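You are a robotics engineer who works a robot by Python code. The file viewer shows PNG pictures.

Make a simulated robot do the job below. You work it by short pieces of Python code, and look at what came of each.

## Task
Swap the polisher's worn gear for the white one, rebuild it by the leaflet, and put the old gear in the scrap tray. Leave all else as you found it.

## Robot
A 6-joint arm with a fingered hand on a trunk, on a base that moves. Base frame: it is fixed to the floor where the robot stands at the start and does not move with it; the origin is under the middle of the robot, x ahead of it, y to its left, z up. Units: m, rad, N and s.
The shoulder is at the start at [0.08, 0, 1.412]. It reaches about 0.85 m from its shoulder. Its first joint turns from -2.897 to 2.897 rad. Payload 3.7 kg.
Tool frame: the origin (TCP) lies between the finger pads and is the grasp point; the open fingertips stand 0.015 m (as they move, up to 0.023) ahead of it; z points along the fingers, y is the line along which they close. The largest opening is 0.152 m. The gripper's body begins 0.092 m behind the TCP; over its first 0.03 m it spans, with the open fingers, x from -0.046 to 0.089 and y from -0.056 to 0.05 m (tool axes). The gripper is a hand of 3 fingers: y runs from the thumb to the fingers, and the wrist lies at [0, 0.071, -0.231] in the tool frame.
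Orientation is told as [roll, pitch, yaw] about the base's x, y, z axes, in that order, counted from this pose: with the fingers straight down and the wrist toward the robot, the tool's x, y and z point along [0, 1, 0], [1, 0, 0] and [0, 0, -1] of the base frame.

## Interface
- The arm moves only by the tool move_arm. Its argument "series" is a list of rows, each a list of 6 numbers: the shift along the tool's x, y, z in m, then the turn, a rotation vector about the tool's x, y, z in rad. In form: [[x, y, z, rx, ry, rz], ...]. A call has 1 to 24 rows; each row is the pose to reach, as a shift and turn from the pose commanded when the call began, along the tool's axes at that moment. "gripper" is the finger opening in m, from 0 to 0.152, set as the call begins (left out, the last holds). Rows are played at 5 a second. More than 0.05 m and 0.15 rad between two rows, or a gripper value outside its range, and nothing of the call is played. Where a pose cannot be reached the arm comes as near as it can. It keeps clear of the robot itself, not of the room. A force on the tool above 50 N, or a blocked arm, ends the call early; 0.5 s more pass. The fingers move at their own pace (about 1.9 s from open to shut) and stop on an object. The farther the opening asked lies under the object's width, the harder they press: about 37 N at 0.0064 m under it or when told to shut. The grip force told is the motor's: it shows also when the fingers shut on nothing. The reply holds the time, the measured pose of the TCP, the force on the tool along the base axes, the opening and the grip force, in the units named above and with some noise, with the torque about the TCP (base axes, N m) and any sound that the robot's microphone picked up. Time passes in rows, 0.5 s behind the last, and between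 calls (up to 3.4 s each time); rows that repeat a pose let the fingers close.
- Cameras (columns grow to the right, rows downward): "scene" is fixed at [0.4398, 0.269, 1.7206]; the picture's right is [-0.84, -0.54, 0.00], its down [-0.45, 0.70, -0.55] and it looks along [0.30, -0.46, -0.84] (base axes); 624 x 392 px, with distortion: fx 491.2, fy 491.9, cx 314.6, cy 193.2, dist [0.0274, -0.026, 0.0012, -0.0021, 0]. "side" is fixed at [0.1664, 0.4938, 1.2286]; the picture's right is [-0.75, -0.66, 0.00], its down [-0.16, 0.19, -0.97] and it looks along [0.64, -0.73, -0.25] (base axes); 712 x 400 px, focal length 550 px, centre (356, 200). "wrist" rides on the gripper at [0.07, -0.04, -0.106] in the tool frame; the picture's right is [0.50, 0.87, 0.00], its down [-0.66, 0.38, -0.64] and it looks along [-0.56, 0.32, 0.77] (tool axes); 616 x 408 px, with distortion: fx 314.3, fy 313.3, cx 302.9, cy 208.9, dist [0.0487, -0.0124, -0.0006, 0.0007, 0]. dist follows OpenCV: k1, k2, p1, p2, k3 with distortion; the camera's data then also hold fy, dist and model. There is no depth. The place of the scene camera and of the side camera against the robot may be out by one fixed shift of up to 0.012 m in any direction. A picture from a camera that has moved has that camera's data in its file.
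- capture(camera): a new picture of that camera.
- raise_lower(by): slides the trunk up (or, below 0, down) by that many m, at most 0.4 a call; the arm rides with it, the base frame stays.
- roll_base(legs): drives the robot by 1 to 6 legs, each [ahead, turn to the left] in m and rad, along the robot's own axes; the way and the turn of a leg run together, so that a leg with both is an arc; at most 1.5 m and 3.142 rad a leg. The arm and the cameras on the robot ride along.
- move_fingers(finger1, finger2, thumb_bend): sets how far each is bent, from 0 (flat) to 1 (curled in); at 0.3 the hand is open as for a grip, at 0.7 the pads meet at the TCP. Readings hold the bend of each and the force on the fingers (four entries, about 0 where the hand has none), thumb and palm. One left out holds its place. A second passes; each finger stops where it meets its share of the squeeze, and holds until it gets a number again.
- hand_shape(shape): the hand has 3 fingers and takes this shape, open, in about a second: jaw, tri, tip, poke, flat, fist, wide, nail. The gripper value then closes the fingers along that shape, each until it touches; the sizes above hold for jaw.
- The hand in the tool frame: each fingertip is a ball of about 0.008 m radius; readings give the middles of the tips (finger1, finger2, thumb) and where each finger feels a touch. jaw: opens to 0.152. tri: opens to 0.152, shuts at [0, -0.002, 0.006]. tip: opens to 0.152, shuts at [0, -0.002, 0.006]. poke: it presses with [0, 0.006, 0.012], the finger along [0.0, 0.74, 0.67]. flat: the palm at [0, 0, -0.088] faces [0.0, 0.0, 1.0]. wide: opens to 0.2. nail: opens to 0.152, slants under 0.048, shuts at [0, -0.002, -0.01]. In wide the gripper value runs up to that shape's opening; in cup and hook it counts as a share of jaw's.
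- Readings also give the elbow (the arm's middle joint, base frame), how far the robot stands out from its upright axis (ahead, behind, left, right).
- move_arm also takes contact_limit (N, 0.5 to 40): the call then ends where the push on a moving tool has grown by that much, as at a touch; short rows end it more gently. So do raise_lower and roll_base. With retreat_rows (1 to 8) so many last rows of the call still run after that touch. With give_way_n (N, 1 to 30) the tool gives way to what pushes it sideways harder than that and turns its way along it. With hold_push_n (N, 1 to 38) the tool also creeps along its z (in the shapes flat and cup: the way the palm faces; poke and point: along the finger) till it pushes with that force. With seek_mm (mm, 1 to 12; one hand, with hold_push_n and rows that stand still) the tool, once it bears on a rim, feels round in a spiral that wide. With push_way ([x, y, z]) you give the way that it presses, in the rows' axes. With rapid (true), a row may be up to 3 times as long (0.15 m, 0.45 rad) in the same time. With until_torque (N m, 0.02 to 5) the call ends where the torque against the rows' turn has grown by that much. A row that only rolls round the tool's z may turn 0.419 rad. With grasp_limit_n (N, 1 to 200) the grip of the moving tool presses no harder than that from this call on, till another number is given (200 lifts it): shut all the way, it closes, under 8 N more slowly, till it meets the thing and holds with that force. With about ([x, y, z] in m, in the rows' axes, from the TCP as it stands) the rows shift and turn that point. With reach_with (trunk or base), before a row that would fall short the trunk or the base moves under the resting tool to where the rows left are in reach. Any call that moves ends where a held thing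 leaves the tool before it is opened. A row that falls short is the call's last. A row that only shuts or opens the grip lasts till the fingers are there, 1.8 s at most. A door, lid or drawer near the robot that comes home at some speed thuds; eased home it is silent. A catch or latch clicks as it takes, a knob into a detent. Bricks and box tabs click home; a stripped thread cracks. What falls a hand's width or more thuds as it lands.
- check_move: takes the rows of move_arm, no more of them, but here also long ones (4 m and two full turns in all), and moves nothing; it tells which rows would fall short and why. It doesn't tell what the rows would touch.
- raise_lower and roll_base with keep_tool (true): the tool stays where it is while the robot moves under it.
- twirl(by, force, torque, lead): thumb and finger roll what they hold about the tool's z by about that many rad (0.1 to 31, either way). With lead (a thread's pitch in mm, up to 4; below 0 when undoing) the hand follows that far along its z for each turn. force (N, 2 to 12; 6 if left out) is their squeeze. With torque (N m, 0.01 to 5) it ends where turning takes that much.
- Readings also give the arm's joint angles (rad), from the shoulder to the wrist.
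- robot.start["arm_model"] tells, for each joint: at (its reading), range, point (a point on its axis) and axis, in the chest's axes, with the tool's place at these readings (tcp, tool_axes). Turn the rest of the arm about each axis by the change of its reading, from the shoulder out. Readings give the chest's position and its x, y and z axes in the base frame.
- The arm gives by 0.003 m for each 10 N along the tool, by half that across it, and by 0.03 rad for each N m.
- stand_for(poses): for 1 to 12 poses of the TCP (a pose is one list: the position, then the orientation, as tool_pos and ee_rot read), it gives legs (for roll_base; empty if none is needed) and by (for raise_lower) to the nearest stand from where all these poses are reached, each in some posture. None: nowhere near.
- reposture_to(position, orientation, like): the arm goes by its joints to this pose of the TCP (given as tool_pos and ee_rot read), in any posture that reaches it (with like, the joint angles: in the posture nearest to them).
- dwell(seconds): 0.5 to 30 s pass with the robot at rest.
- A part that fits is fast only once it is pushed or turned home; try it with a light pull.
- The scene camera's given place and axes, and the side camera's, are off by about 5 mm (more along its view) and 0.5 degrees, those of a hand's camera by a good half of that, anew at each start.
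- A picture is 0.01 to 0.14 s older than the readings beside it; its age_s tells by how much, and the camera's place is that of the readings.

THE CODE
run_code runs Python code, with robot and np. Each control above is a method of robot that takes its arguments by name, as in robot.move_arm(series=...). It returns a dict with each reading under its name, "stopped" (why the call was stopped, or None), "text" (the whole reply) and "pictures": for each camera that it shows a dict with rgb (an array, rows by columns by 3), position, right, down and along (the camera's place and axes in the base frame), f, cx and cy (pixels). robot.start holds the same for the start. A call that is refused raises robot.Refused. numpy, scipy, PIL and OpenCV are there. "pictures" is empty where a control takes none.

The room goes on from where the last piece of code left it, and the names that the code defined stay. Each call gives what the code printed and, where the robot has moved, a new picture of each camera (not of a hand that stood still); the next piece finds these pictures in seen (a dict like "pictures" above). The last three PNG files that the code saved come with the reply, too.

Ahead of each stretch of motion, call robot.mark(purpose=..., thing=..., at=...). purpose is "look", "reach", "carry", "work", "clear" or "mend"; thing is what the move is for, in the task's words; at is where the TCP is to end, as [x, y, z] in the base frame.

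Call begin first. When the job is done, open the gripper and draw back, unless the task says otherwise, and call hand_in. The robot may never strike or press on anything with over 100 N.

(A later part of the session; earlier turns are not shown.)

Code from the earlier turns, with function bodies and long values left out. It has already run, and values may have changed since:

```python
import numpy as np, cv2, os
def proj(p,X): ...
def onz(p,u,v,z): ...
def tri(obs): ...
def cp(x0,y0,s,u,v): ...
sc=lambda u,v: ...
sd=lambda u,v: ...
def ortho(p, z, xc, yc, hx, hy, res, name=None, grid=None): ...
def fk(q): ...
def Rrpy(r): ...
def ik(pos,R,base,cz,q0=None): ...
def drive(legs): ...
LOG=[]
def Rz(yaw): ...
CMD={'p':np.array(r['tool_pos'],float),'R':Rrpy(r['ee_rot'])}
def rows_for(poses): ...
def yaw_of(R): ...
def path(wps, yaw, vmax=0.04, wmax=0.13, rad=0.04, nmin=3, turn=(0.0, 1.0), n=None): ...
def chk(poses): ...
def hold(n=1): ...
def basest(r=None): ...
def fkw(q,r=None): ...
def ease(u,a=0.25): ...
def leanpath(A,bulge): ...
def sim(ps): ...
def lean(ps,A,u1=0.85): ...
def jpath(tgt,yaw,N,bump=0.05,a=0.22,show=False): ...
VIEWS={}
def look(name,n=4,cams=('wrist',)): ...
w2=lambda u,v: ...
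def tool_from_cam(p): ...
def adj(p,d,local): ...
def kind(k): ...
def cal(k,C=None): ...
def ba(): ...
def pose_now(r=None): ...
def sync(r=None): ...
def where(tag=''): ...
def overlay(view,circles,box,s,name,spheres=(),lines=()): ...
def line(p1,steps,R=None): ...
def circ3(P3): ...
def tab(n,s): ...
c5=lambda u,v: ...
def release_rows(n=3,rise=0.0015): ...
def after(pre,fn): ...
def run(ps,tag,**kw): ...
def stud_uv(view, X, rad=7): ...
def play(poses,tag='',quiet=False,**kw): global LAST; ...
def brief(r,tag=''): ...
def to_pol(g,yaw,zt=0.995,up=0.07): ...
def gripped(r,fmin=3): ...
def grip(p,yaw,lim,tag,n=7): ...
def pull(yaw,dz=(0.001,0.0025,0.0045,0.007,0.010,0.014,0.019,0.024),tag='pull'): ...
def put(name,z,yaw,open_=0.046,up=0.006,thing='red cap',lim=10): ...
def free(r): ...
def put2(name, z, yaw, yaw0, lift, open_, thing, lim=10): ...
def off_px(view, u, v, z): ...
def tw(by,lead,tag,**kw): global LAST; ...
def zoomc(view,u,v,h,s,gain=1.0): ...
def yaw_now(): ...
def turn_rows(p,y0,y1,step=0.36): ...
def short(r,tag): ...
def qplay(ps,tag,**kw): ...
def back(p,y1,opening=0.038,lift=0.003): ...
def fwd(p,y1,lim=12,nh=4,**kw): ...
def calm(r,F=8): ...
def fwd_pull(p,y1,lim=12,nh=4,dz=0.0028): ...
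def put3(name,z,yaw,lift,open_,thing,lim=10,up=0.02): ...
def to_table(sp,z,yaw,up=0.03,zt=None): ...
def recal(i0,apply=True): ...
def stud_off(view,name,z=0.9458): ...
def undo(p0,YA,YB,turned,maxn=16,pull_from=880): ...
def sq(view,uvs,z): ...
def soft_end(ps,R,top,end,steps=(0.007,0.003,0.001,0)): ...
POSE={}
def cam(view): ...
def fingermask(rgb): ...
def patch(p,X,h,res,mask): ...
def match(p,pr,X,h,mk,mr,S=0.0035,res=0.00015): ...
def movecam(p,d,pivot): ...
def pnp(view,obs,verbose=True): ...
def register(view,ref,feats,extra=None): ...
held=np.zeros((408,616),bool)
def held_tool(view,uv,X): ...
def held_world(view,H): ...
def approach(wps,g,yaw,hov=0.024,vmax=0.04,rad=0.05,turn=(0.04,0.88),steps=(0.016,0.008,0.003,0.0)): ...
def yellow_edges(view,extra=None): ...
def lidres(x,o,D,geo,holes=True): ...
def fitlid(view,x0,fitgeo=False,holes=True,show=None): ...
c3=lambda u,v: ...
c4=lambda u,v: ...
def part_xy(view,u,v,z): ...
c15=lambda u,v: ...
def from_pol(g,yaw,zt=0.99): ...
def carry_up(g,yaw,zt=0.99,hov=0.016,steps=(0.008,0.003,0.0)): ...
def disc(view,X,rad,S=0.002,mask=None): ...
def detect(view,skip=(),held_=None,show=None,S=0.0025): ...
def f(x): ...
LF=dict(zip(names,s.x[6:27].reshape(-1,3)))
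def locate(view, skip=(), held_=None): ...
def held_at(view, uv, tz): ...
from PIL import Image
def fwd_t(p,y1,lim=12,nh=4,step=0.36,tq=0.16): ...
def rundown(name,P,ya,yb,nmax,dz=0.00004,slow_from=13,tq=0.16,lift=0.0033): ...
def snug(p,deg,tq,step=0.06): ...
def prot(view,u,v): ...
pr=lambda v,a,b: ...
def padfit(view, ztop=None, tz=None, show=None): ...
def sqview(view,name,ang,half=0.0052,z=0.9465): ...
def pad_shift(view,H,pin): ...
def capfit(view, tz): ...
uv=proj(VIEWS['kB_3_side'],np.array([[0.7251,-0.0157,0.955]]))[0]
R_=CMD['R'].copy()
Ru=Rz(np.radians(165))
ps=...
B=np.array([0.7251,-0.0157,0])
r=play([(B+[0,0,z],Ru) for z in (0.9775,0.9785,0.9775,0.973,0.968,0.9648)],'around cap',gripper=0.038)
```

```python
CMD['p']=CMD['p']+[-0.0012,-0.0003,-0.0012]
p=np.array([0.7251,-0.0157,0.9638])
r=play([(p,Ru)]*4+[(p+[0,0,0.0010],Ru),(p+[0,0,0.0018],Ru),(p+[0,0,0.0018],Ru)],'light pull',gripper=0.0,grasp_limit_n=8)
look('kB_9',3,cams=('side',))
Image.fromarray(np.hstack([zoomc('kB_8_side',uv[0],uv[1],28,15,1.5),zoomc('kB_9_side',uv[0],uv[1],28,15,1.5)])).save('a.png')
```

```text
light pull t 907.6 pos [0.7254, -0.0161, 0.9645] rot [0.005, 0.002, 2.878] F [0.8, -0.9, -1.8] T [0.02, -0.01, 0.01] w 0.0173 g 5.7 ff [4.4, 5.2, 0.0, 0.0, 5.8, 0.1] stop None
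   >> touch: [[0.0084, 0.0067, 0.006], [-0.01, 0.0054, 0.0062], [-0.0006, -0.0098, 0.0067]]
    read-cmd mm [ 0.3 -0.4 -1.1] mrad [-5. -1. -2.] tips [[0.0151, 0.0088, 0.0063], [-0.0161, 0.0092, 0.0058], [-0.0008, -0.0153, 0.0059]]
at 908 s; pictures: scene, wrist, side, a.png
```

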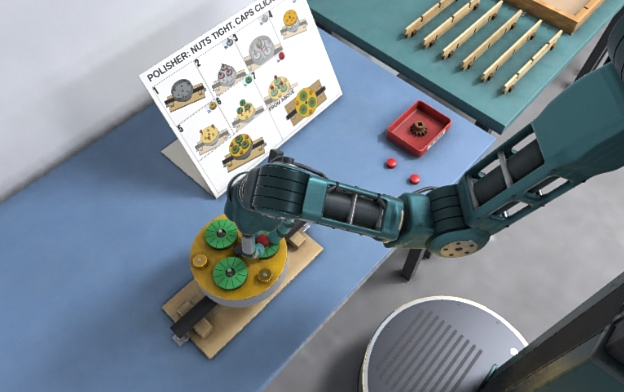

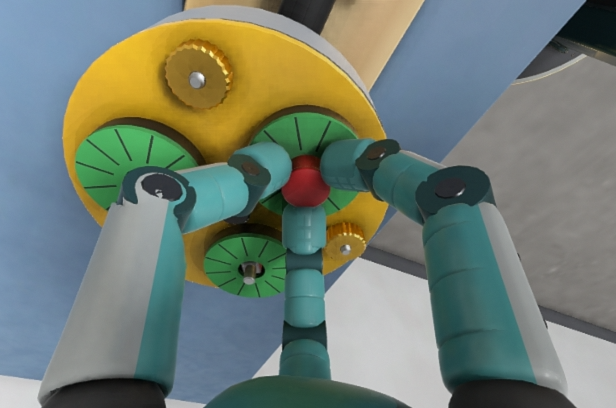

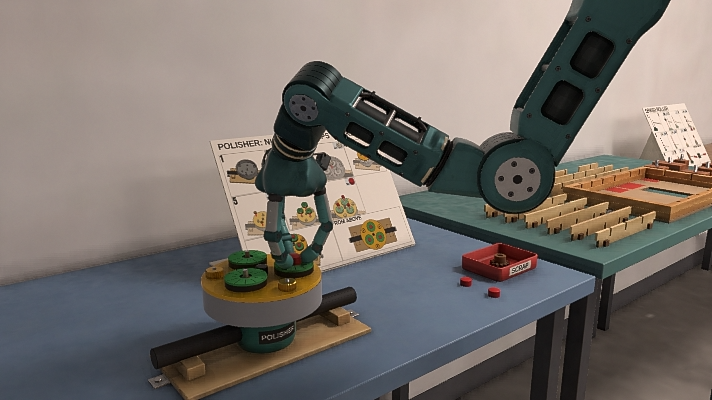

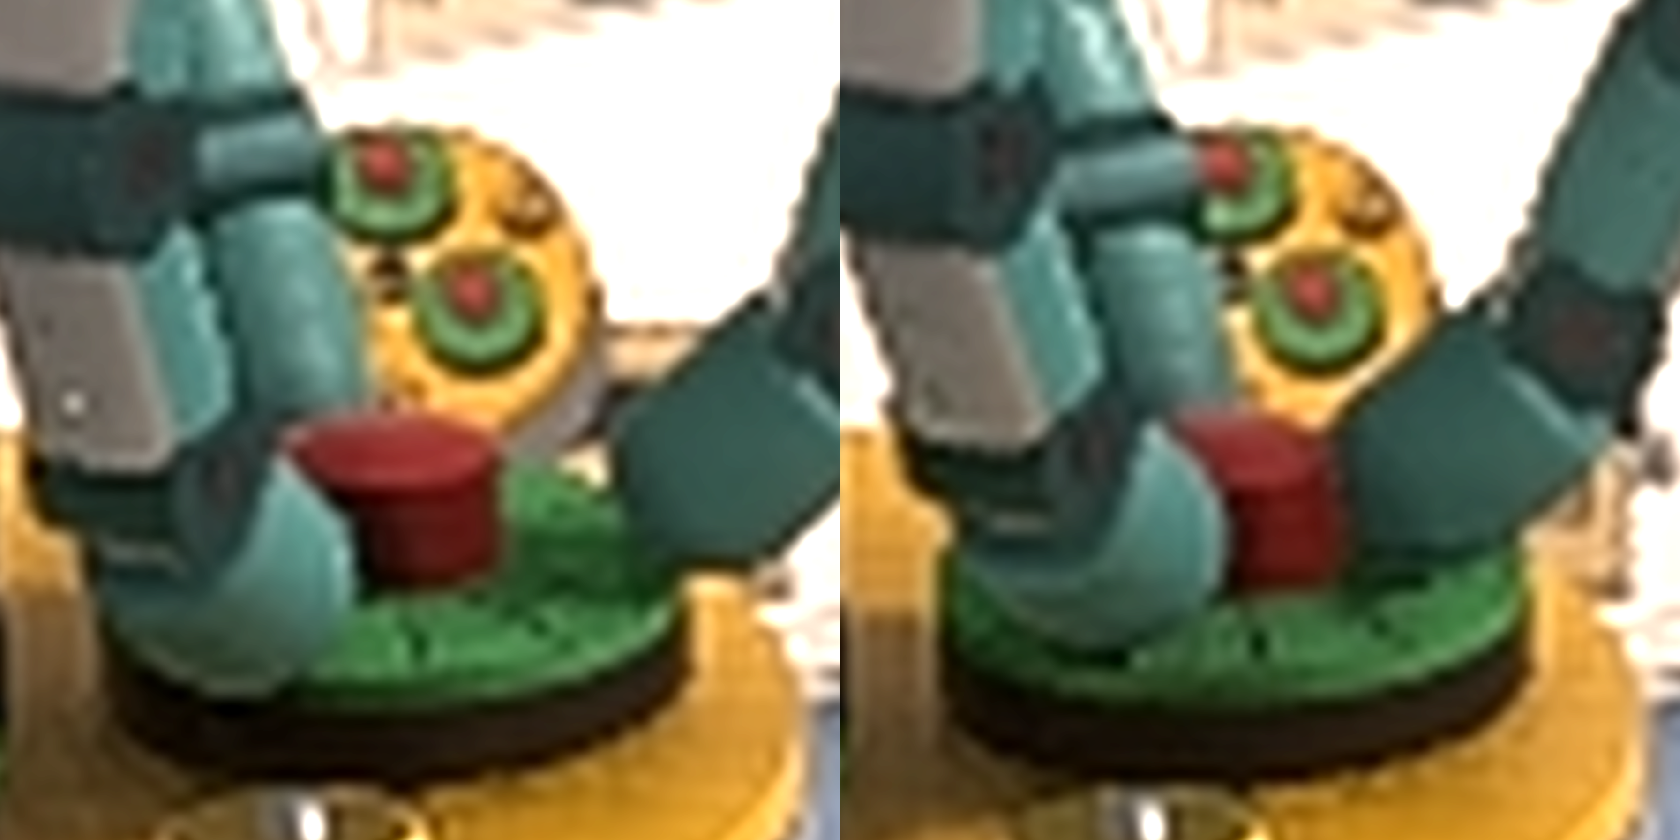

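```python
Xa=onz(cal('kB_0'),261.3,67.5,0.832);print(Xa)
robot.mark(purpose='clear',thing='red cap',at=[0.725,-0.016,0.985])
r=play([(CMD['p'].copy(),Ru),(CMD['p']+[0,0,0.001],Ru),(CMD['p']+[0,0,0.005],Ru)],'release',gripper=0.040)
assert free(r) and calm(r)
g=np.array([0.642,-0.3825,0.8362]);p=CMD['p'].copy()
robot.mark(purpose='reach',thing='red cap',at=g.tolist())
ps=approach([[p[0],p[1],0.990],[0.685,-0.15,0.982],[g[0],g[1]+0.004,g[2]+0.075]],g,np.radians(110),rad=0.03,turn=(0.15,0.88))
r=run(ps,'to capA')
look('kA_0',4)
c,z0=capfit('kA_0',tool_from_cam(VIEWS['kA_0'])[0][2]-0.832)
Image.fromarray(z0).save('a.png')
```

```text
[ 0.6419 -0.3824  0.832 ]
release t 909.6 pos [0.7269, -0.0155, 0.9708] rot [0.005, 0.002, 2.878] F [-0.2, -0.1, 0.6] T [0.02, 0.01, 0.01] w 0.0384 g 0.0 ff [0.0, 0.0, 0.1, 0.0, 0.0, 0.1] stop None
    read-cmd mm [1.8 0.2 0.2] mrad [-5. -1. -2.] tips [[0.0241, 0.0142, 0.0063], [-0.0236, 0.0135, 0.007], [-0.0005, -0.0278, 0.0067]]
n 20 err 0.0 q6min -1.71 q7 -2.51 -2.19 elbow 1.69 step 0.038 0.114
to capA t 913.9 pos [0.6417, -0.3837, 0.8355] rot [0.001, 0.002, 1.922] F [-0.1, 0.3, 0.3] T [-0.02, 0.04, 0.0] w 0.0383 g 0.1 ff [0.0, 0.2, 0.0, 0.0, 0.0, 0.0] stop None
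    read-cmd mm [-0.3 -1.2 -0.7] mrad [-2.  0.  2.] tips [[0.0241, 0.0142, 0.0063], [-0.0236, 0.0135, 0.007], [-0.0005, -0.0278, 0.0067]]
kA_0 cap centre tool mm [0.61 0.27] score 0.61
at 914 s; pictures: scene, wrist, side, a.png
```

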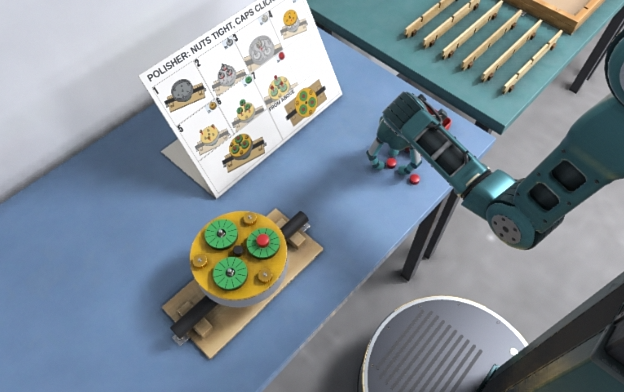

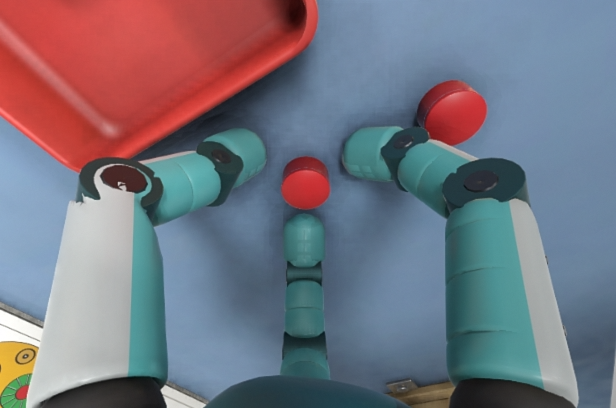

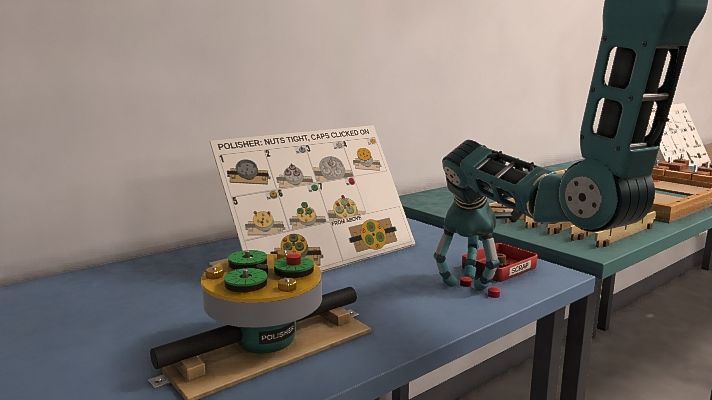

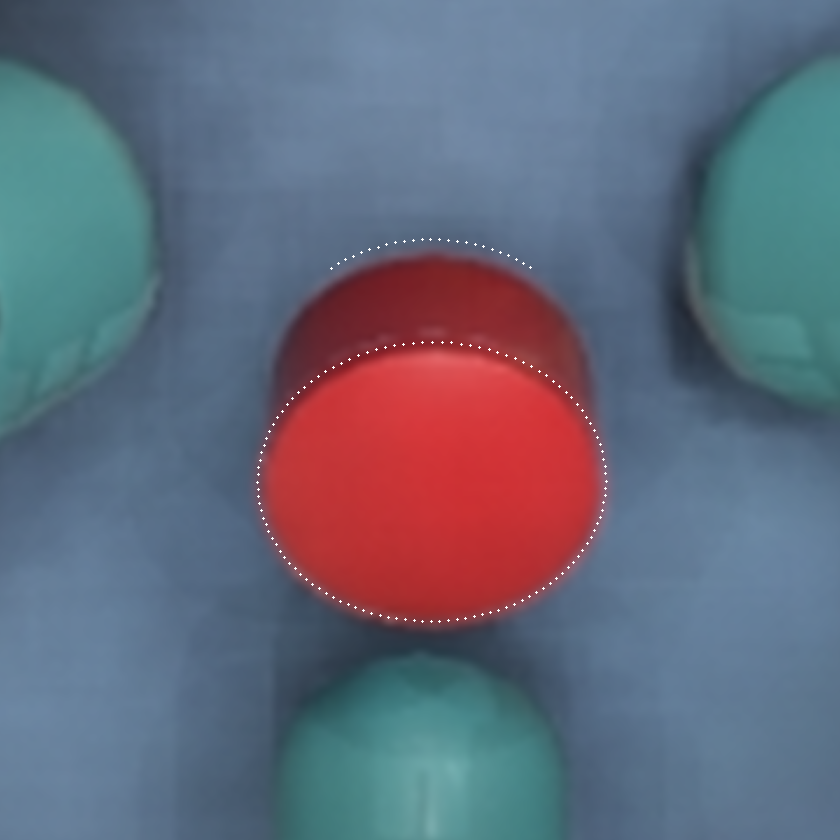

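```python
p=CMD['p']+[0,0,0.0002]
r=play([(p,CMD['R'])]*4,'grip capA',gripper=0.0,grasp_limit_n=12)
if not gripped(r,4): r=play(hold(2),'wait')
assert gripped(r,4)
look('kA_1',3)
c,z1=capfit('kA_1',0.0035);ct=circ3(r['touch'])[0];print(ct)
o=Ru@np.r_[0.5*(c+ct),0]
g=np.r_[np.array(LF['pinA'])[:2]-o[:2]+[0.0,-0.0003],0.9775]
robot.mark(purpose='carry',thing='red cap',at=[g[0],g[1],0.964])
ps=carry_up(g,np.radians(165),zt=0.993,hov=0.007,steps=(0.003,0.0))
r=run(ps,'carry capA')
look('kA_2',5,cams=('wrist','side'))
c,z2=capfit('kA_2',0.0035)
locate('kA_2',skip=('stud3','stud2','stud1','pinB','pinA'),held_=held)
Image.fromarray(np.hstack([z1,z2])).save('a.png')
X=POSE['kA_2']['tcp']+CMD['R']@np.r_[c,0];d=np.array(LF['pinA'])[:2]-X[:2];print(X,d,circ3(r['touch']),circ3(r['fingertips']))
```

```text
grip capA t 915.2 pos [0.6418, -0.3838, 0.8358] rot [0.001, 0.002, 1.922] F [0.3, -0.5, -0.3] T [0.0, 0.06, 0.02] w 0.0171 g 11.9 ff [7.7, 8.5, 0.1, 0.0, 8.2, 0.0] stop None
   >> mean force: [0.07, -0.16, 1.15]
   >> touch: [[0.0098, 0.0075, 0.0058], [-0.0096, 0.0055, 0.0057], [0.0005, -0.0091, 0.006]]
    read-cmd mm [-0.2 -1.3 -0.6] mrad [-2.  0.  2.] tips [[0.0156, 0.0088, 0.0045], [-0.0151, 0.0098, 0.006], [0.0001, -0.0155, 0.0058]]
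kA_1 cap centre tool mm [1.73 1.33] score 0.59
[0.0006 0.0018]
n 21 err 0.0 q6min -1.69 q7 -2.46 -2.2 elbow 1.39 step 0.039 0.081
carry capA t 919.9 pos [0.8018, 0.0095, 0.9772] rot [0.006, -0.004, 2.874] F [-0.4, 0.1, -1.4] T [-0.04, -0.01, -0.02] w 0.016 g 11.8 ff [10.6, 11.3, 0.0, 0.0, 10.8, 0.0] stop None
   >> touch: [[0.0101, 0.0072, 0.0062], [-0.01, 0.0069, 0.0061], [-0.0002, -0.0091, 0.0058]]
    read-cmd mm [ 0.8 -1.  -0.3] mrad [-5.  5. -6.] tips [[0.0145, 0.0092, 0.0057], [-0.0151, 0.0098, 0.006], [-0.0005, -0.0138, 0.0061]]
kA_2 cap centre tool mm [1.67 1.2 ] score 0.48
kA_2 ['pinC'] 440 tcp [0.802  0.0104 0.9764] d [-0.7 -0.6 -0.6 -1.1  1.2 -0.6] sig [0.18 0.23 0.3 ] res px 0.6
[0.8004 0.0091 0.9764] [-0.0012  0.001 ] (array([0.0001, 0.0021]), np.float64(0.011204312556357038)) (array([-0.0004,  0.0026]), np.float64(0.016352818003327947))
at 920 s; pictures: scene, wrist, side, a.png
```

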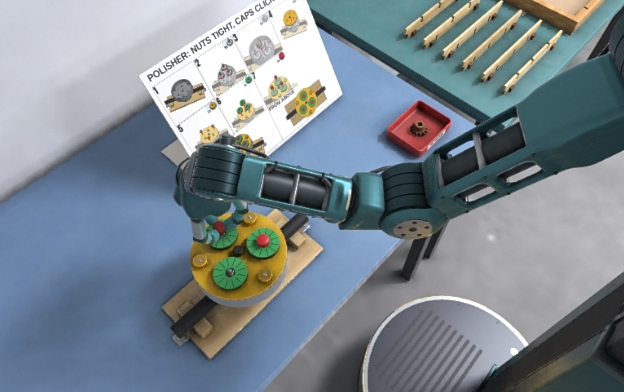

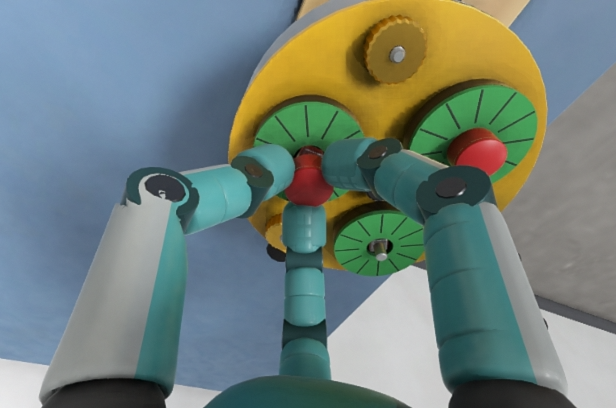

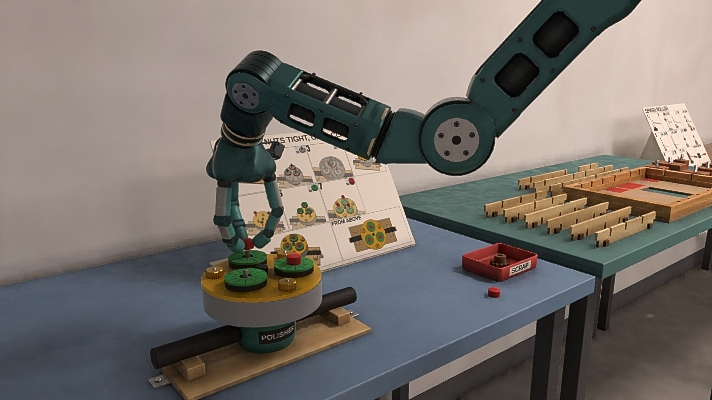

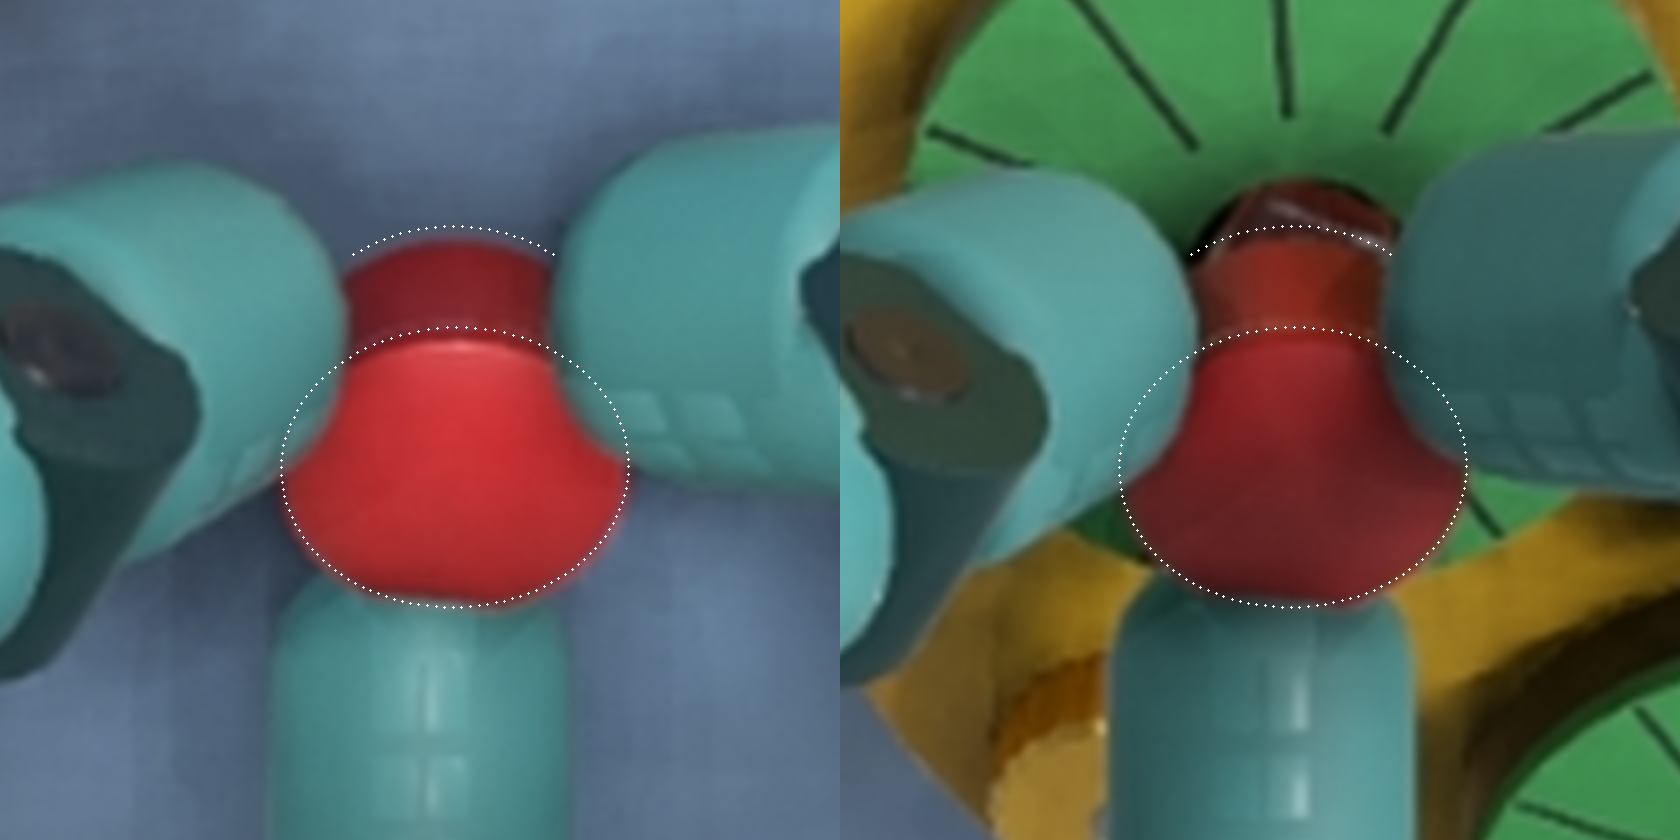

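```python
P=np.r_[CMD['p'][:2]+[-0.0008,-0.0001],0]
robot.mark(purpose='work',thing='red cap',at=[P[0],P[1],0.963])
r=play([(P+[0,0,z],Ru) for z in (0.9755,0.9735)],'to pin')
r=play([(CMD['p'].copy(),Ru)]*3,'push cap',hold_push_n=10,seek_mm=2)
look('kA_3',4,cams=('wrist','side'))
uvA=proj(VIEWS['kA_3_side'],np.array([[0.7992,0.0101,0.955]]))[0]
Image.fromarray(np.hstack([zoomc('kA_3',304,180,60,7),zoomc('kA_3_side',uvA[0],uvA[1],28,15,1.5)])).save('a.png')
```

```text
to pin t 920.8 pos [0.8018, 0.0108, 0.9737] rot [0.006, -0.003, 2.874] F [0.1, 0.2, -1.0] T [0.02, -0.02, -0.01] w 0.016 g 12.0 ff [10.9, 11.7, 0.0, 0.0, 11.0, 0.0] stop None
   >> touch: [[0.0099, 0.0073, 0.0062], [-0.0104, 0.0061, 0.0064], [-0.0002, -0.0095, 0.006]]
    read-cmd mm [1.6 0.4 0.2] mrad [-5.  4. -6.] tips [[0.0145, 0.0092, 0.0057], [-0.0151, 0.0098, 0.006], [-0.0005, -0.0138, 0.0061]]
push cap t 938.5 pos [0.8009, 0.01, 0.9626] rot [-0.002, 0.0, 2.877] F [2.2, 3.3, 1.9] T [0.11, -0.05, -0.01] w 0.0183 g 12.5 ff [11.7, 12.2, 0.0, 0.0, 10.4, 0.0] stop None
   >> mean force: [-0.53, 1.11, 4.3]
   >> touch: [[0.0104, 0.0063, 0.0039], [-0.009, 0.0064, 0.0054], [0.0013, -0.0096, 0.0054]]
   >> the tool went since the first touch: [-0.0008, -0.0006, -0.0003]
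    read-cmd mm [0. 0. 0.] mrad [ 2. -1. -3.] tips [[0.0156, 0.0088, 0.0049], [-0.0139, 0.008, 0.0059], [0.0004, -0.0147, 0.005]]
at 939 s; pictures: scene, wrist, side, a.png
```

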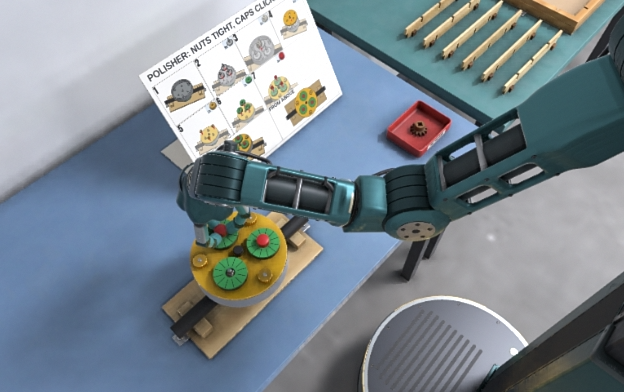

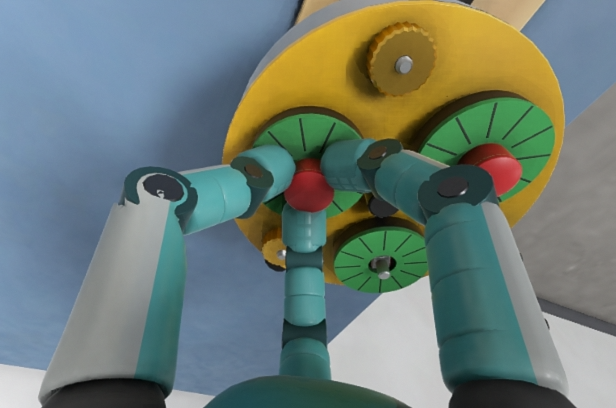

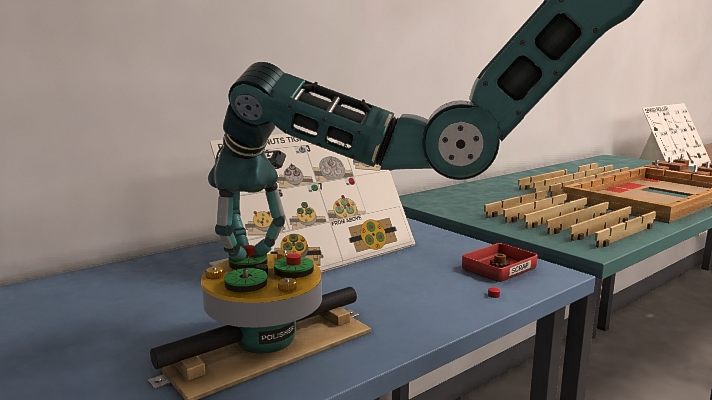

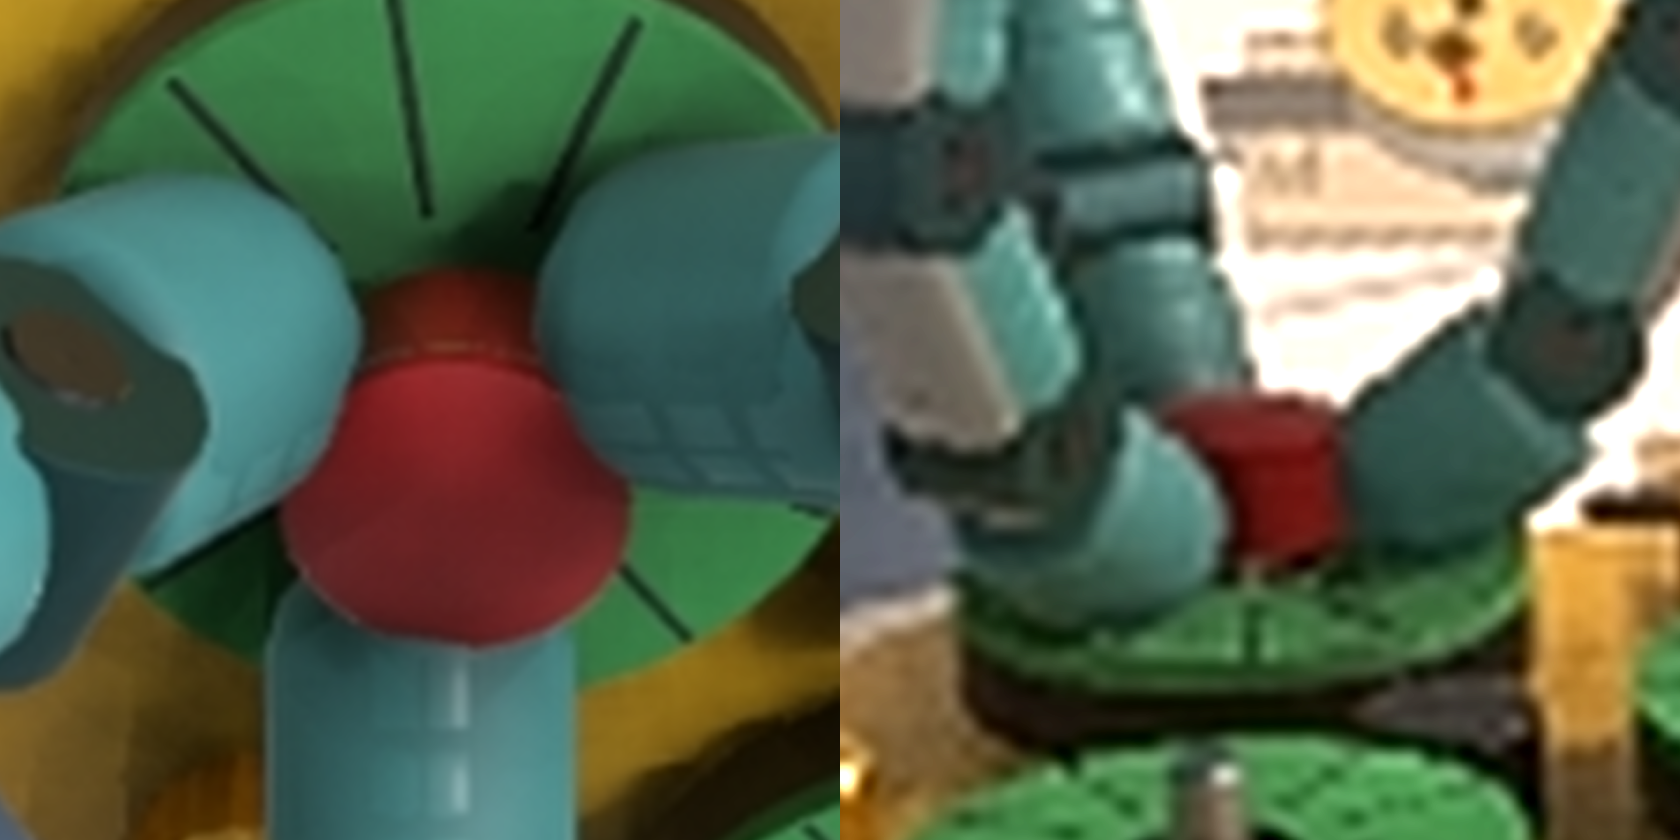

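```python
CMD['p']=np.array([0.8009-0.0006,0.0100-0.0006,0.9626-0.0009]);CMD['R']=Ru
A=np.array([0.7992,0.0101,0]);ob=Ru@np.array([0.0003,0.001,0])
p=CMD['p'].copy()
r=play([(p+[0,0,0.001],Ru),(p+[0,0,0.003],Ru),(A-ob+[0,0,0.970],Ru),(A-ob+[0,0,0.977],Ru),(A-ob+[0,0,0.9805],Ru)],'let go',gripper=0.038)
look('kA_4',3,cams=('wrist','side'))
locate('kA_4',skip=('stud3','stud2','stud1','pinB','pinA'),held_=None)
e=0.5*(POSE['kA_4']['tcp']+LOG[-1][4])-CMD['p'];print('err',e);CMD['p']=CMD['p']+e
assert free(r)
r=play([(A-ob+[0,0,z],Ru) for z in (0.9800,0.9800,0.9800,0.9785)],'close',gripper=0.0,grasp_limit_n=10)
if calm(r,4):
    r=play([(CMD['p'].copy(),Ru)]*7,'press top',hold_push_n=22)
look('kA_5',4,cams=('wrist','side'))
Image.fromarray(np.hstack([zoomc('kA_4_side',uvA[0],uvA[1],28,15,1.5),zoomc('kA_5_side',uvA[0],uvA[1],28,15,1.5)])).save('a.png')
```

```text
let go t 941.6 pos [0.7992, 0.0097, 0.981] rot [-0.004, 0.002, 2.877] F [0.2, 0.3, -0.3] T [0.01, -0.02, 0.01] w 0.0404 g 0.0 ff [0.0, 0.0, 0.1, 0.0, 0.0, 0.0] stop None
    read-cmd mm [-1.  -0.4  0.5] mrad [ 3. -3. -3.] tips [[0.0247, 0.0145, 0.0059], [-0.0238, 0.0145, 0.0061], [0.0, -0.0285, 0.005]]
kA_4 ['pinC', 'knob'] 489 tcp [0.7993 0.0089 0.9799] d [ 0.7  0.6 -0.7 -0.9  1.2 -1.7] sig [0.2  0.25 0.27] res px 2.2
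err [-0.001  -0.0008 -0.    ]
close t 942.9 pos [0.8011, 0.0102, 0.9788] rot [-0.002, 0.0, 2.877] F [0.9, -0.9, 0.4] T [-0.03, 0.01, -0.02] w 0.0044 g 0.0 ff [0.0, 0.0, 0.1, 0.0, 0.1, 0.0] stop None
    read-cmd mm [0.9 0.1 0.3] mrad [ 2. -1. -3.] tips [[0.0118, 0.0073, 0.0061], [-0.0116, 0.0054, 0.0065], [0.0002, -0.0101, 0.0069]]
press top t 944.4 pos [0.7986, 0.0116, 0.9776] rot [-0.009, 0.007, 2.878] F [-5.2, 1.3, 22.5] T [0.04, 0.09, -0.03] w 0.0001 g 10.1 ff [0.0, 20.9, 0.0, 0.1, 0.0, 0.0] stop None
   >> mean force: [-3.55, 0.74, 16.47]
   >> touch: [-, [-0.0048, 0.0029, 0.0109], -]
   >> heard: snap
    read-cmd mm [0. 0. 0.] mrad [ 7. -9. -2.] tips [[0.0077, 0.0046, 0.0059], [-0.0071, 0.0039, 0.0065], [-0.0005, -0.0049, 0.0056]]
at 944 s; pictures: scene, wrist, side, a.png
```

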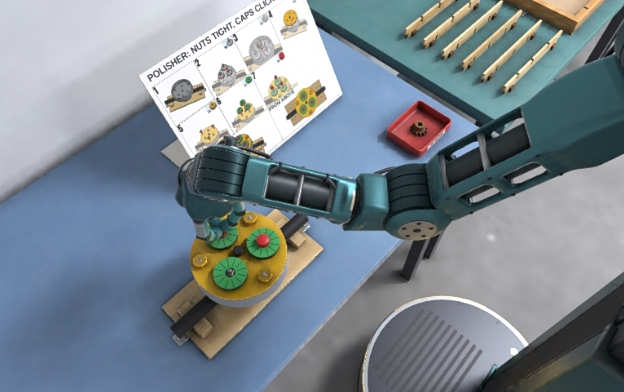

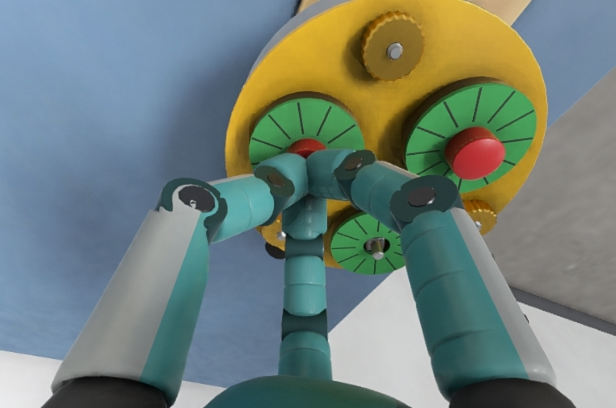

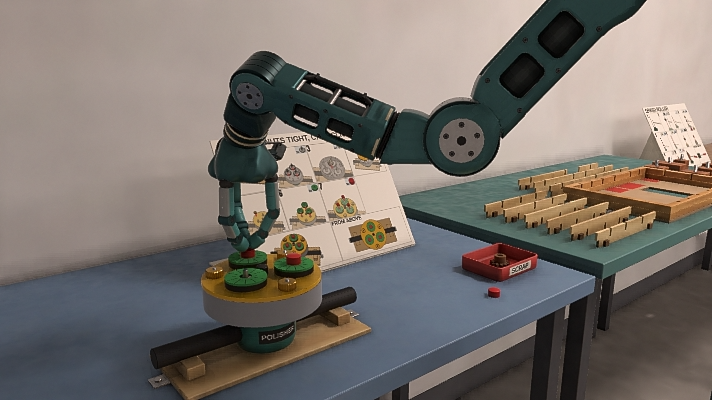

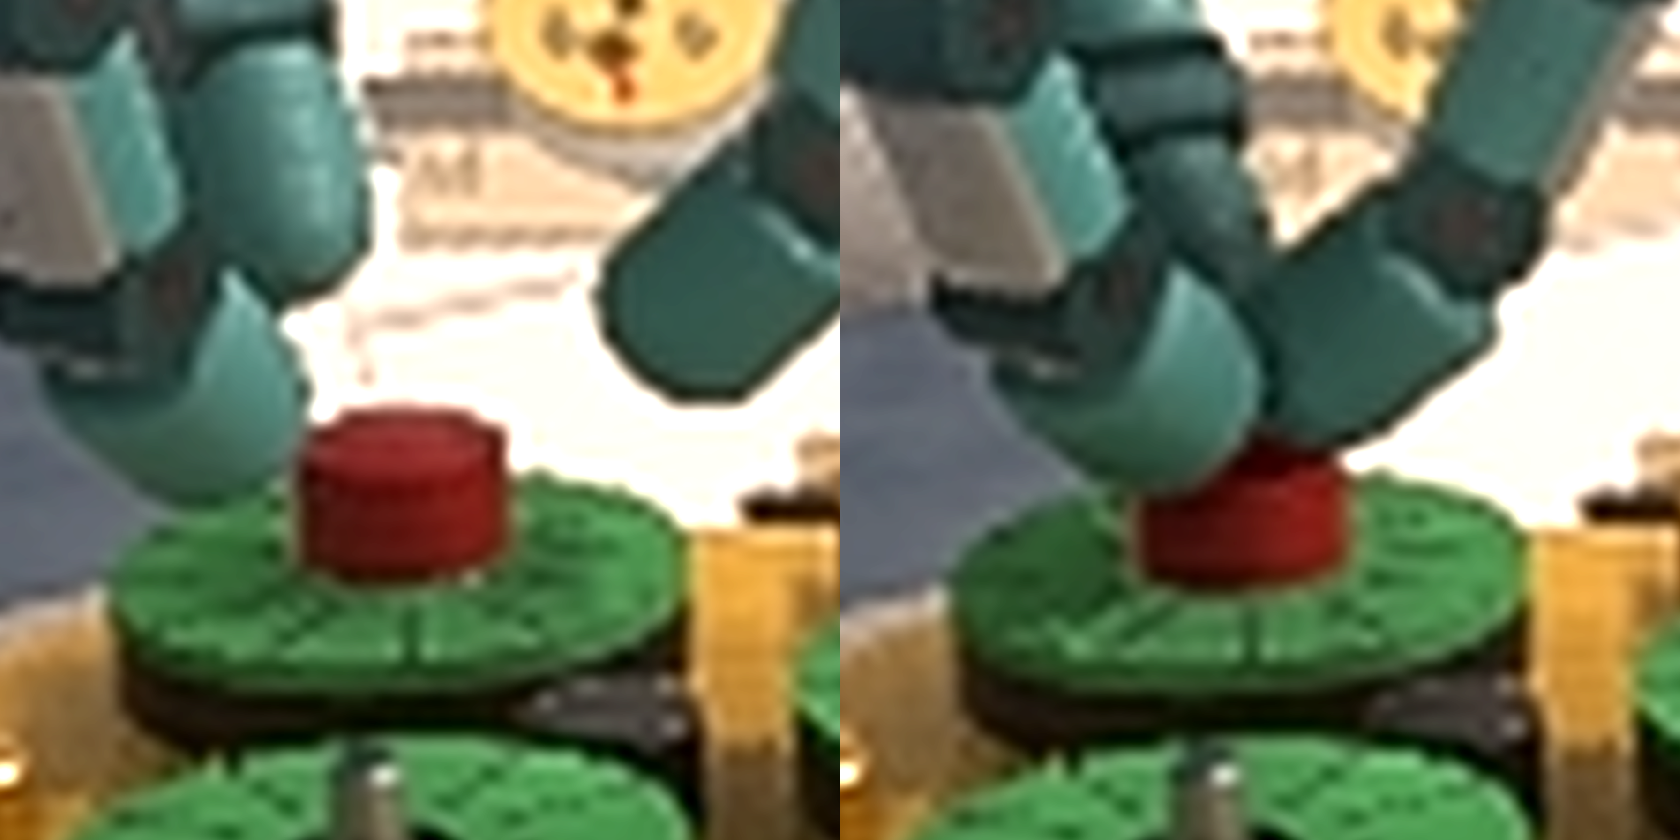

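```python
CMD['p']=np.r_[(A-ob)[:2],0.9776-0.0108];CMD['R']=Ru
def pull_check(C,name,uvs):
    r=play([(C+[0,0,z],Ru) for z in (0.9775,0.9785,0.9775,0.973,0.968,0.9648)],'around cap',gripper=0.038)
    if not calm(r): return r
    look(name+'a',3,cams=('wrist','side'))
    a=(tool_from_cam(VIEWS[name+'a'])[0]*2+LOG[-1][4])/3;e=a-CMD['p'];e[2]-=0.0003*max(0,r['contact_force'][2]);print('err',e);CMD['p']=CMD['p']+0.8*e
    p=C+[0,0,0.9638]
    r=play([(p,Ru)]*4+[(p+[0,0,0.0011],Ru),(p+[0,0,0.002],Ru),(p+[0,0,0.002],Ru)],'light pull',gripper=0.0,grasp_limit_n=8)
    look(name+'b',3,cams=('side',))
    Image.fromarray(np.hstack([zoomc(v,uvs[0],uvs[1],20,14,1.5) for v in ('D0_',name+'a_side',name+'b_side')])).save('a.png')
    return r
r=pull_check(A,'kA_6',uvA)
```

```text
around cap t 946.0 pos [0.7985, 0.0091, 0.9632] rot [0.001, -0.001, 2.878] F [-0.8, 1.0, 0.9] T [0.01, -0.02, -0.02] w 0.0378 g 0.1 ff [0.6, 0.5, 0.0, 0.0, 0.0, 0.0] stop None
   >> touch: [[0.0227, 0.011, 0.0163], [-0.0255, 0.0099, 0.0161], -]
    read-cmd mm [-0.7 -1.  -1.6] mrad [-1.  1. -2.] tips [[0.0232, 0.0134, 0.0062], [-0.0237, 0.014, 0.007], [0.0007, -0.0269, 0.0061]]
err [-0.0008 -0.0005 -0.0014]
light pull t 948.5 pos [0.7993, 0.0107, 0.9646] rot [0.003, -0.003, 2.878] F [-0.5, -0.5, -1.8] T [0.02, -0.02, -0.03] w 0.0184 g 7.8 ff [7.0, 6.8, 0.0, 0.0, 5.6, 0.0] stop None
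   >> touch: [[0.01, 0.0075, 0.0059], [-0.0098, 0.0067, 0.0045], [0.0, -0.0089, 0.0051]]
    read-cmd mm [ 0.1  0.6 -1.2] mrad [-2.  4. -2.] tips [[0.015, 0.0092, 0.0055], [-0.0147, 0.0092, 0.0061], [0.0005, -0.0151, 0.0055]]
at 949 s; pictures: scene, wrist, side, a.png
```

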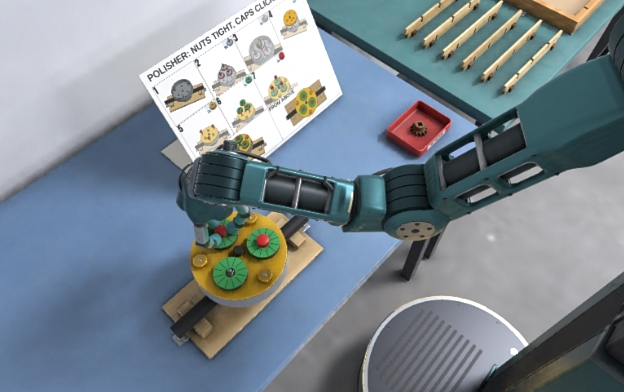

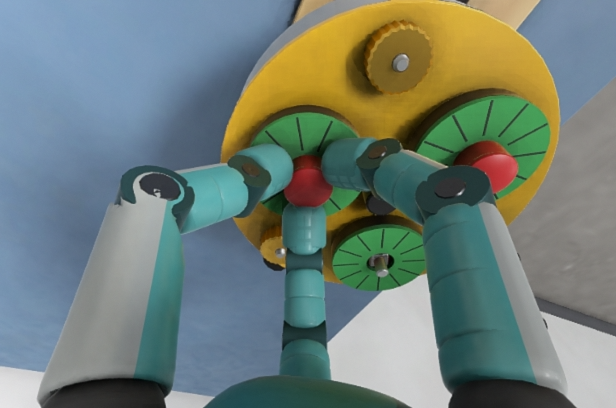

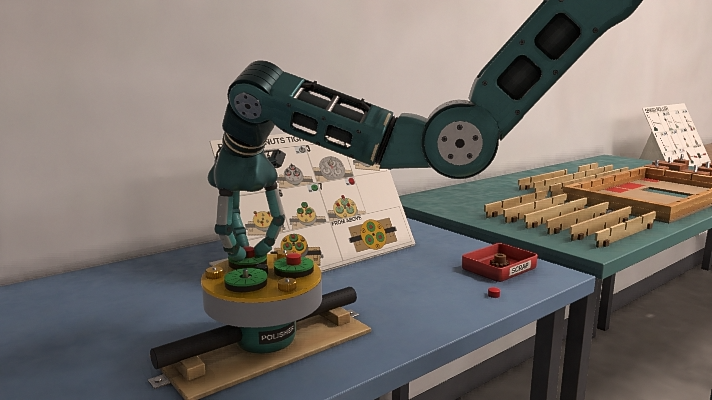

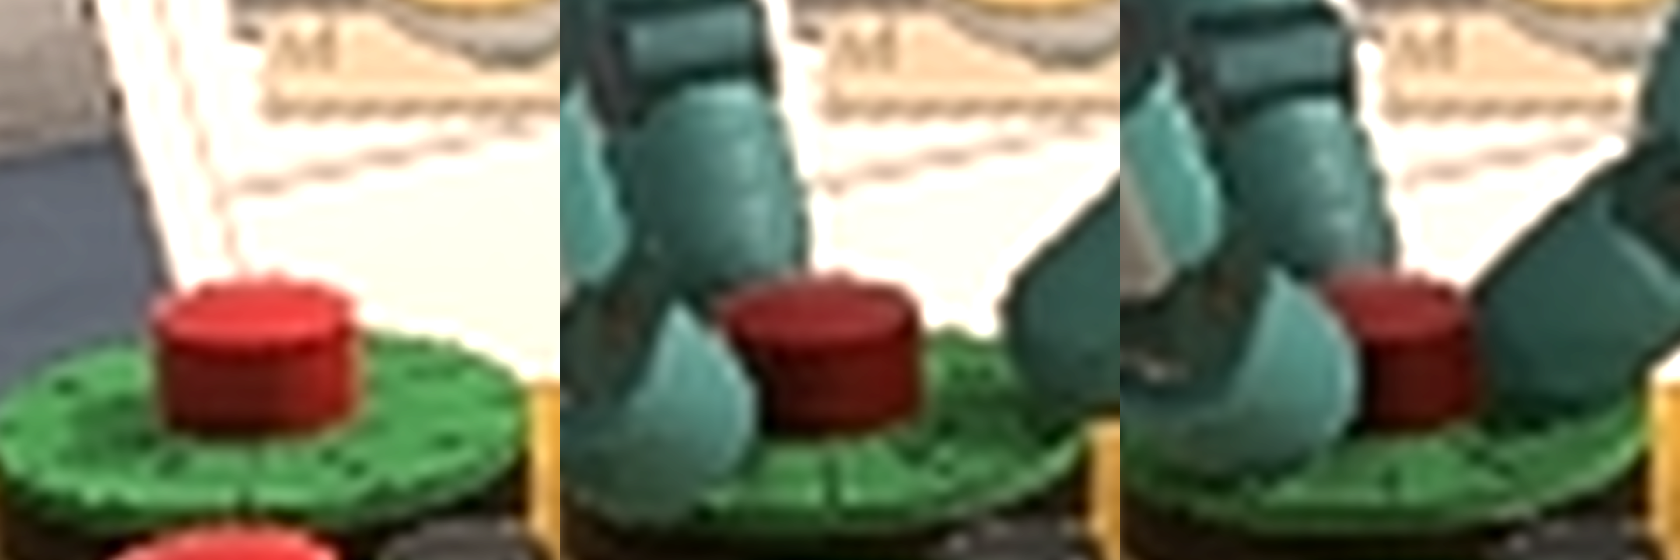

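```python
Xc=onz(cal('kA_0'),457,118,0.832);print(Xc)
robot.mark(purpose='clear',thing='red cap',at=[0.799,0.010,0.985])
r=play([(CMD['p'].copy(),Ru),(CMD['p']+[0,0,0.001],Ru),(CMD['p']+[0,0,0.005],Ru)],'release',gripper=0.040)
assert free(r) and calm(r)
g=np.array([0.5788,-0.3725,0.8364]);p=CMD['p'].copy()
robot.mark(purpose='reach',thing='red cap',at=g.tolist())
ps=approach([[p[0],p[1],0.992],[0.69,-0.15,0.986],[g[0],g[1]+0.004,g[2]+0.075]],g,np.radians(135),rad=0.03,turn=(0.15,0.88))
r=run(ps,'to capC')
look('kC_0',4)
c,z0=capfit('kC_0',tool_from_cam(VIEWS['kC_0'])[0][2]-0.832)
Image.fromarray(z0).save('a.png')
```

```text
[ 0.5786 -0.372   0.832 ]
release t 950.9 pos [0.8, 0.0112, 0.9692] rot [0.001, -0.001, 2.878] F [-0.2, 0.3, -0.9] T [-0.02, -0.05, 0.0] w 0.0394 g 0.1 ff [0.0, 0.1, 0.1, 0.1, 0.0, 0.0] stop None
    read-cmd mm [ 0.8  1.1 -1.6] mrad [-1.  1. -2.] tips [[0.0243, 0.0142, 0.0059], [-0.0234, 0.0148, 0.0063], [0.0003, -0.0283, 0.0054]]
n 22 err 0.0 q6min -1.69 q7 -2.84 -2.39 elbow 1.39 step 0.039 0.055
to capC t 955.6 pos [0.5802, -0.3726, 0.8364] rot [0.001, 0.003, 2.353] F [1.0, -1.1, 1.0] T [0.02, 0.01, 0.01] w 0.0397 g 0.0 ff [0.7, 0.0, 0.0, 0.0, 0.0, 0.2] stop None
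   >> touch: [[0.0225, 0.0143, 0.0159], -, -]
    read-cmd mm [ 1.4 -0.1  0. ] mrad [-3. -1. -3.] tips [[0.0243, 0.0142, 0.0059], [-0.0234, 0.0148, 0.0063], [0.0003, -0.0283, 0.0054]]
kC_0 cap centre tool mm [-0.24  1.97] score 0.66
at 956 s; pictures: scene, wrist, side, a.png
```

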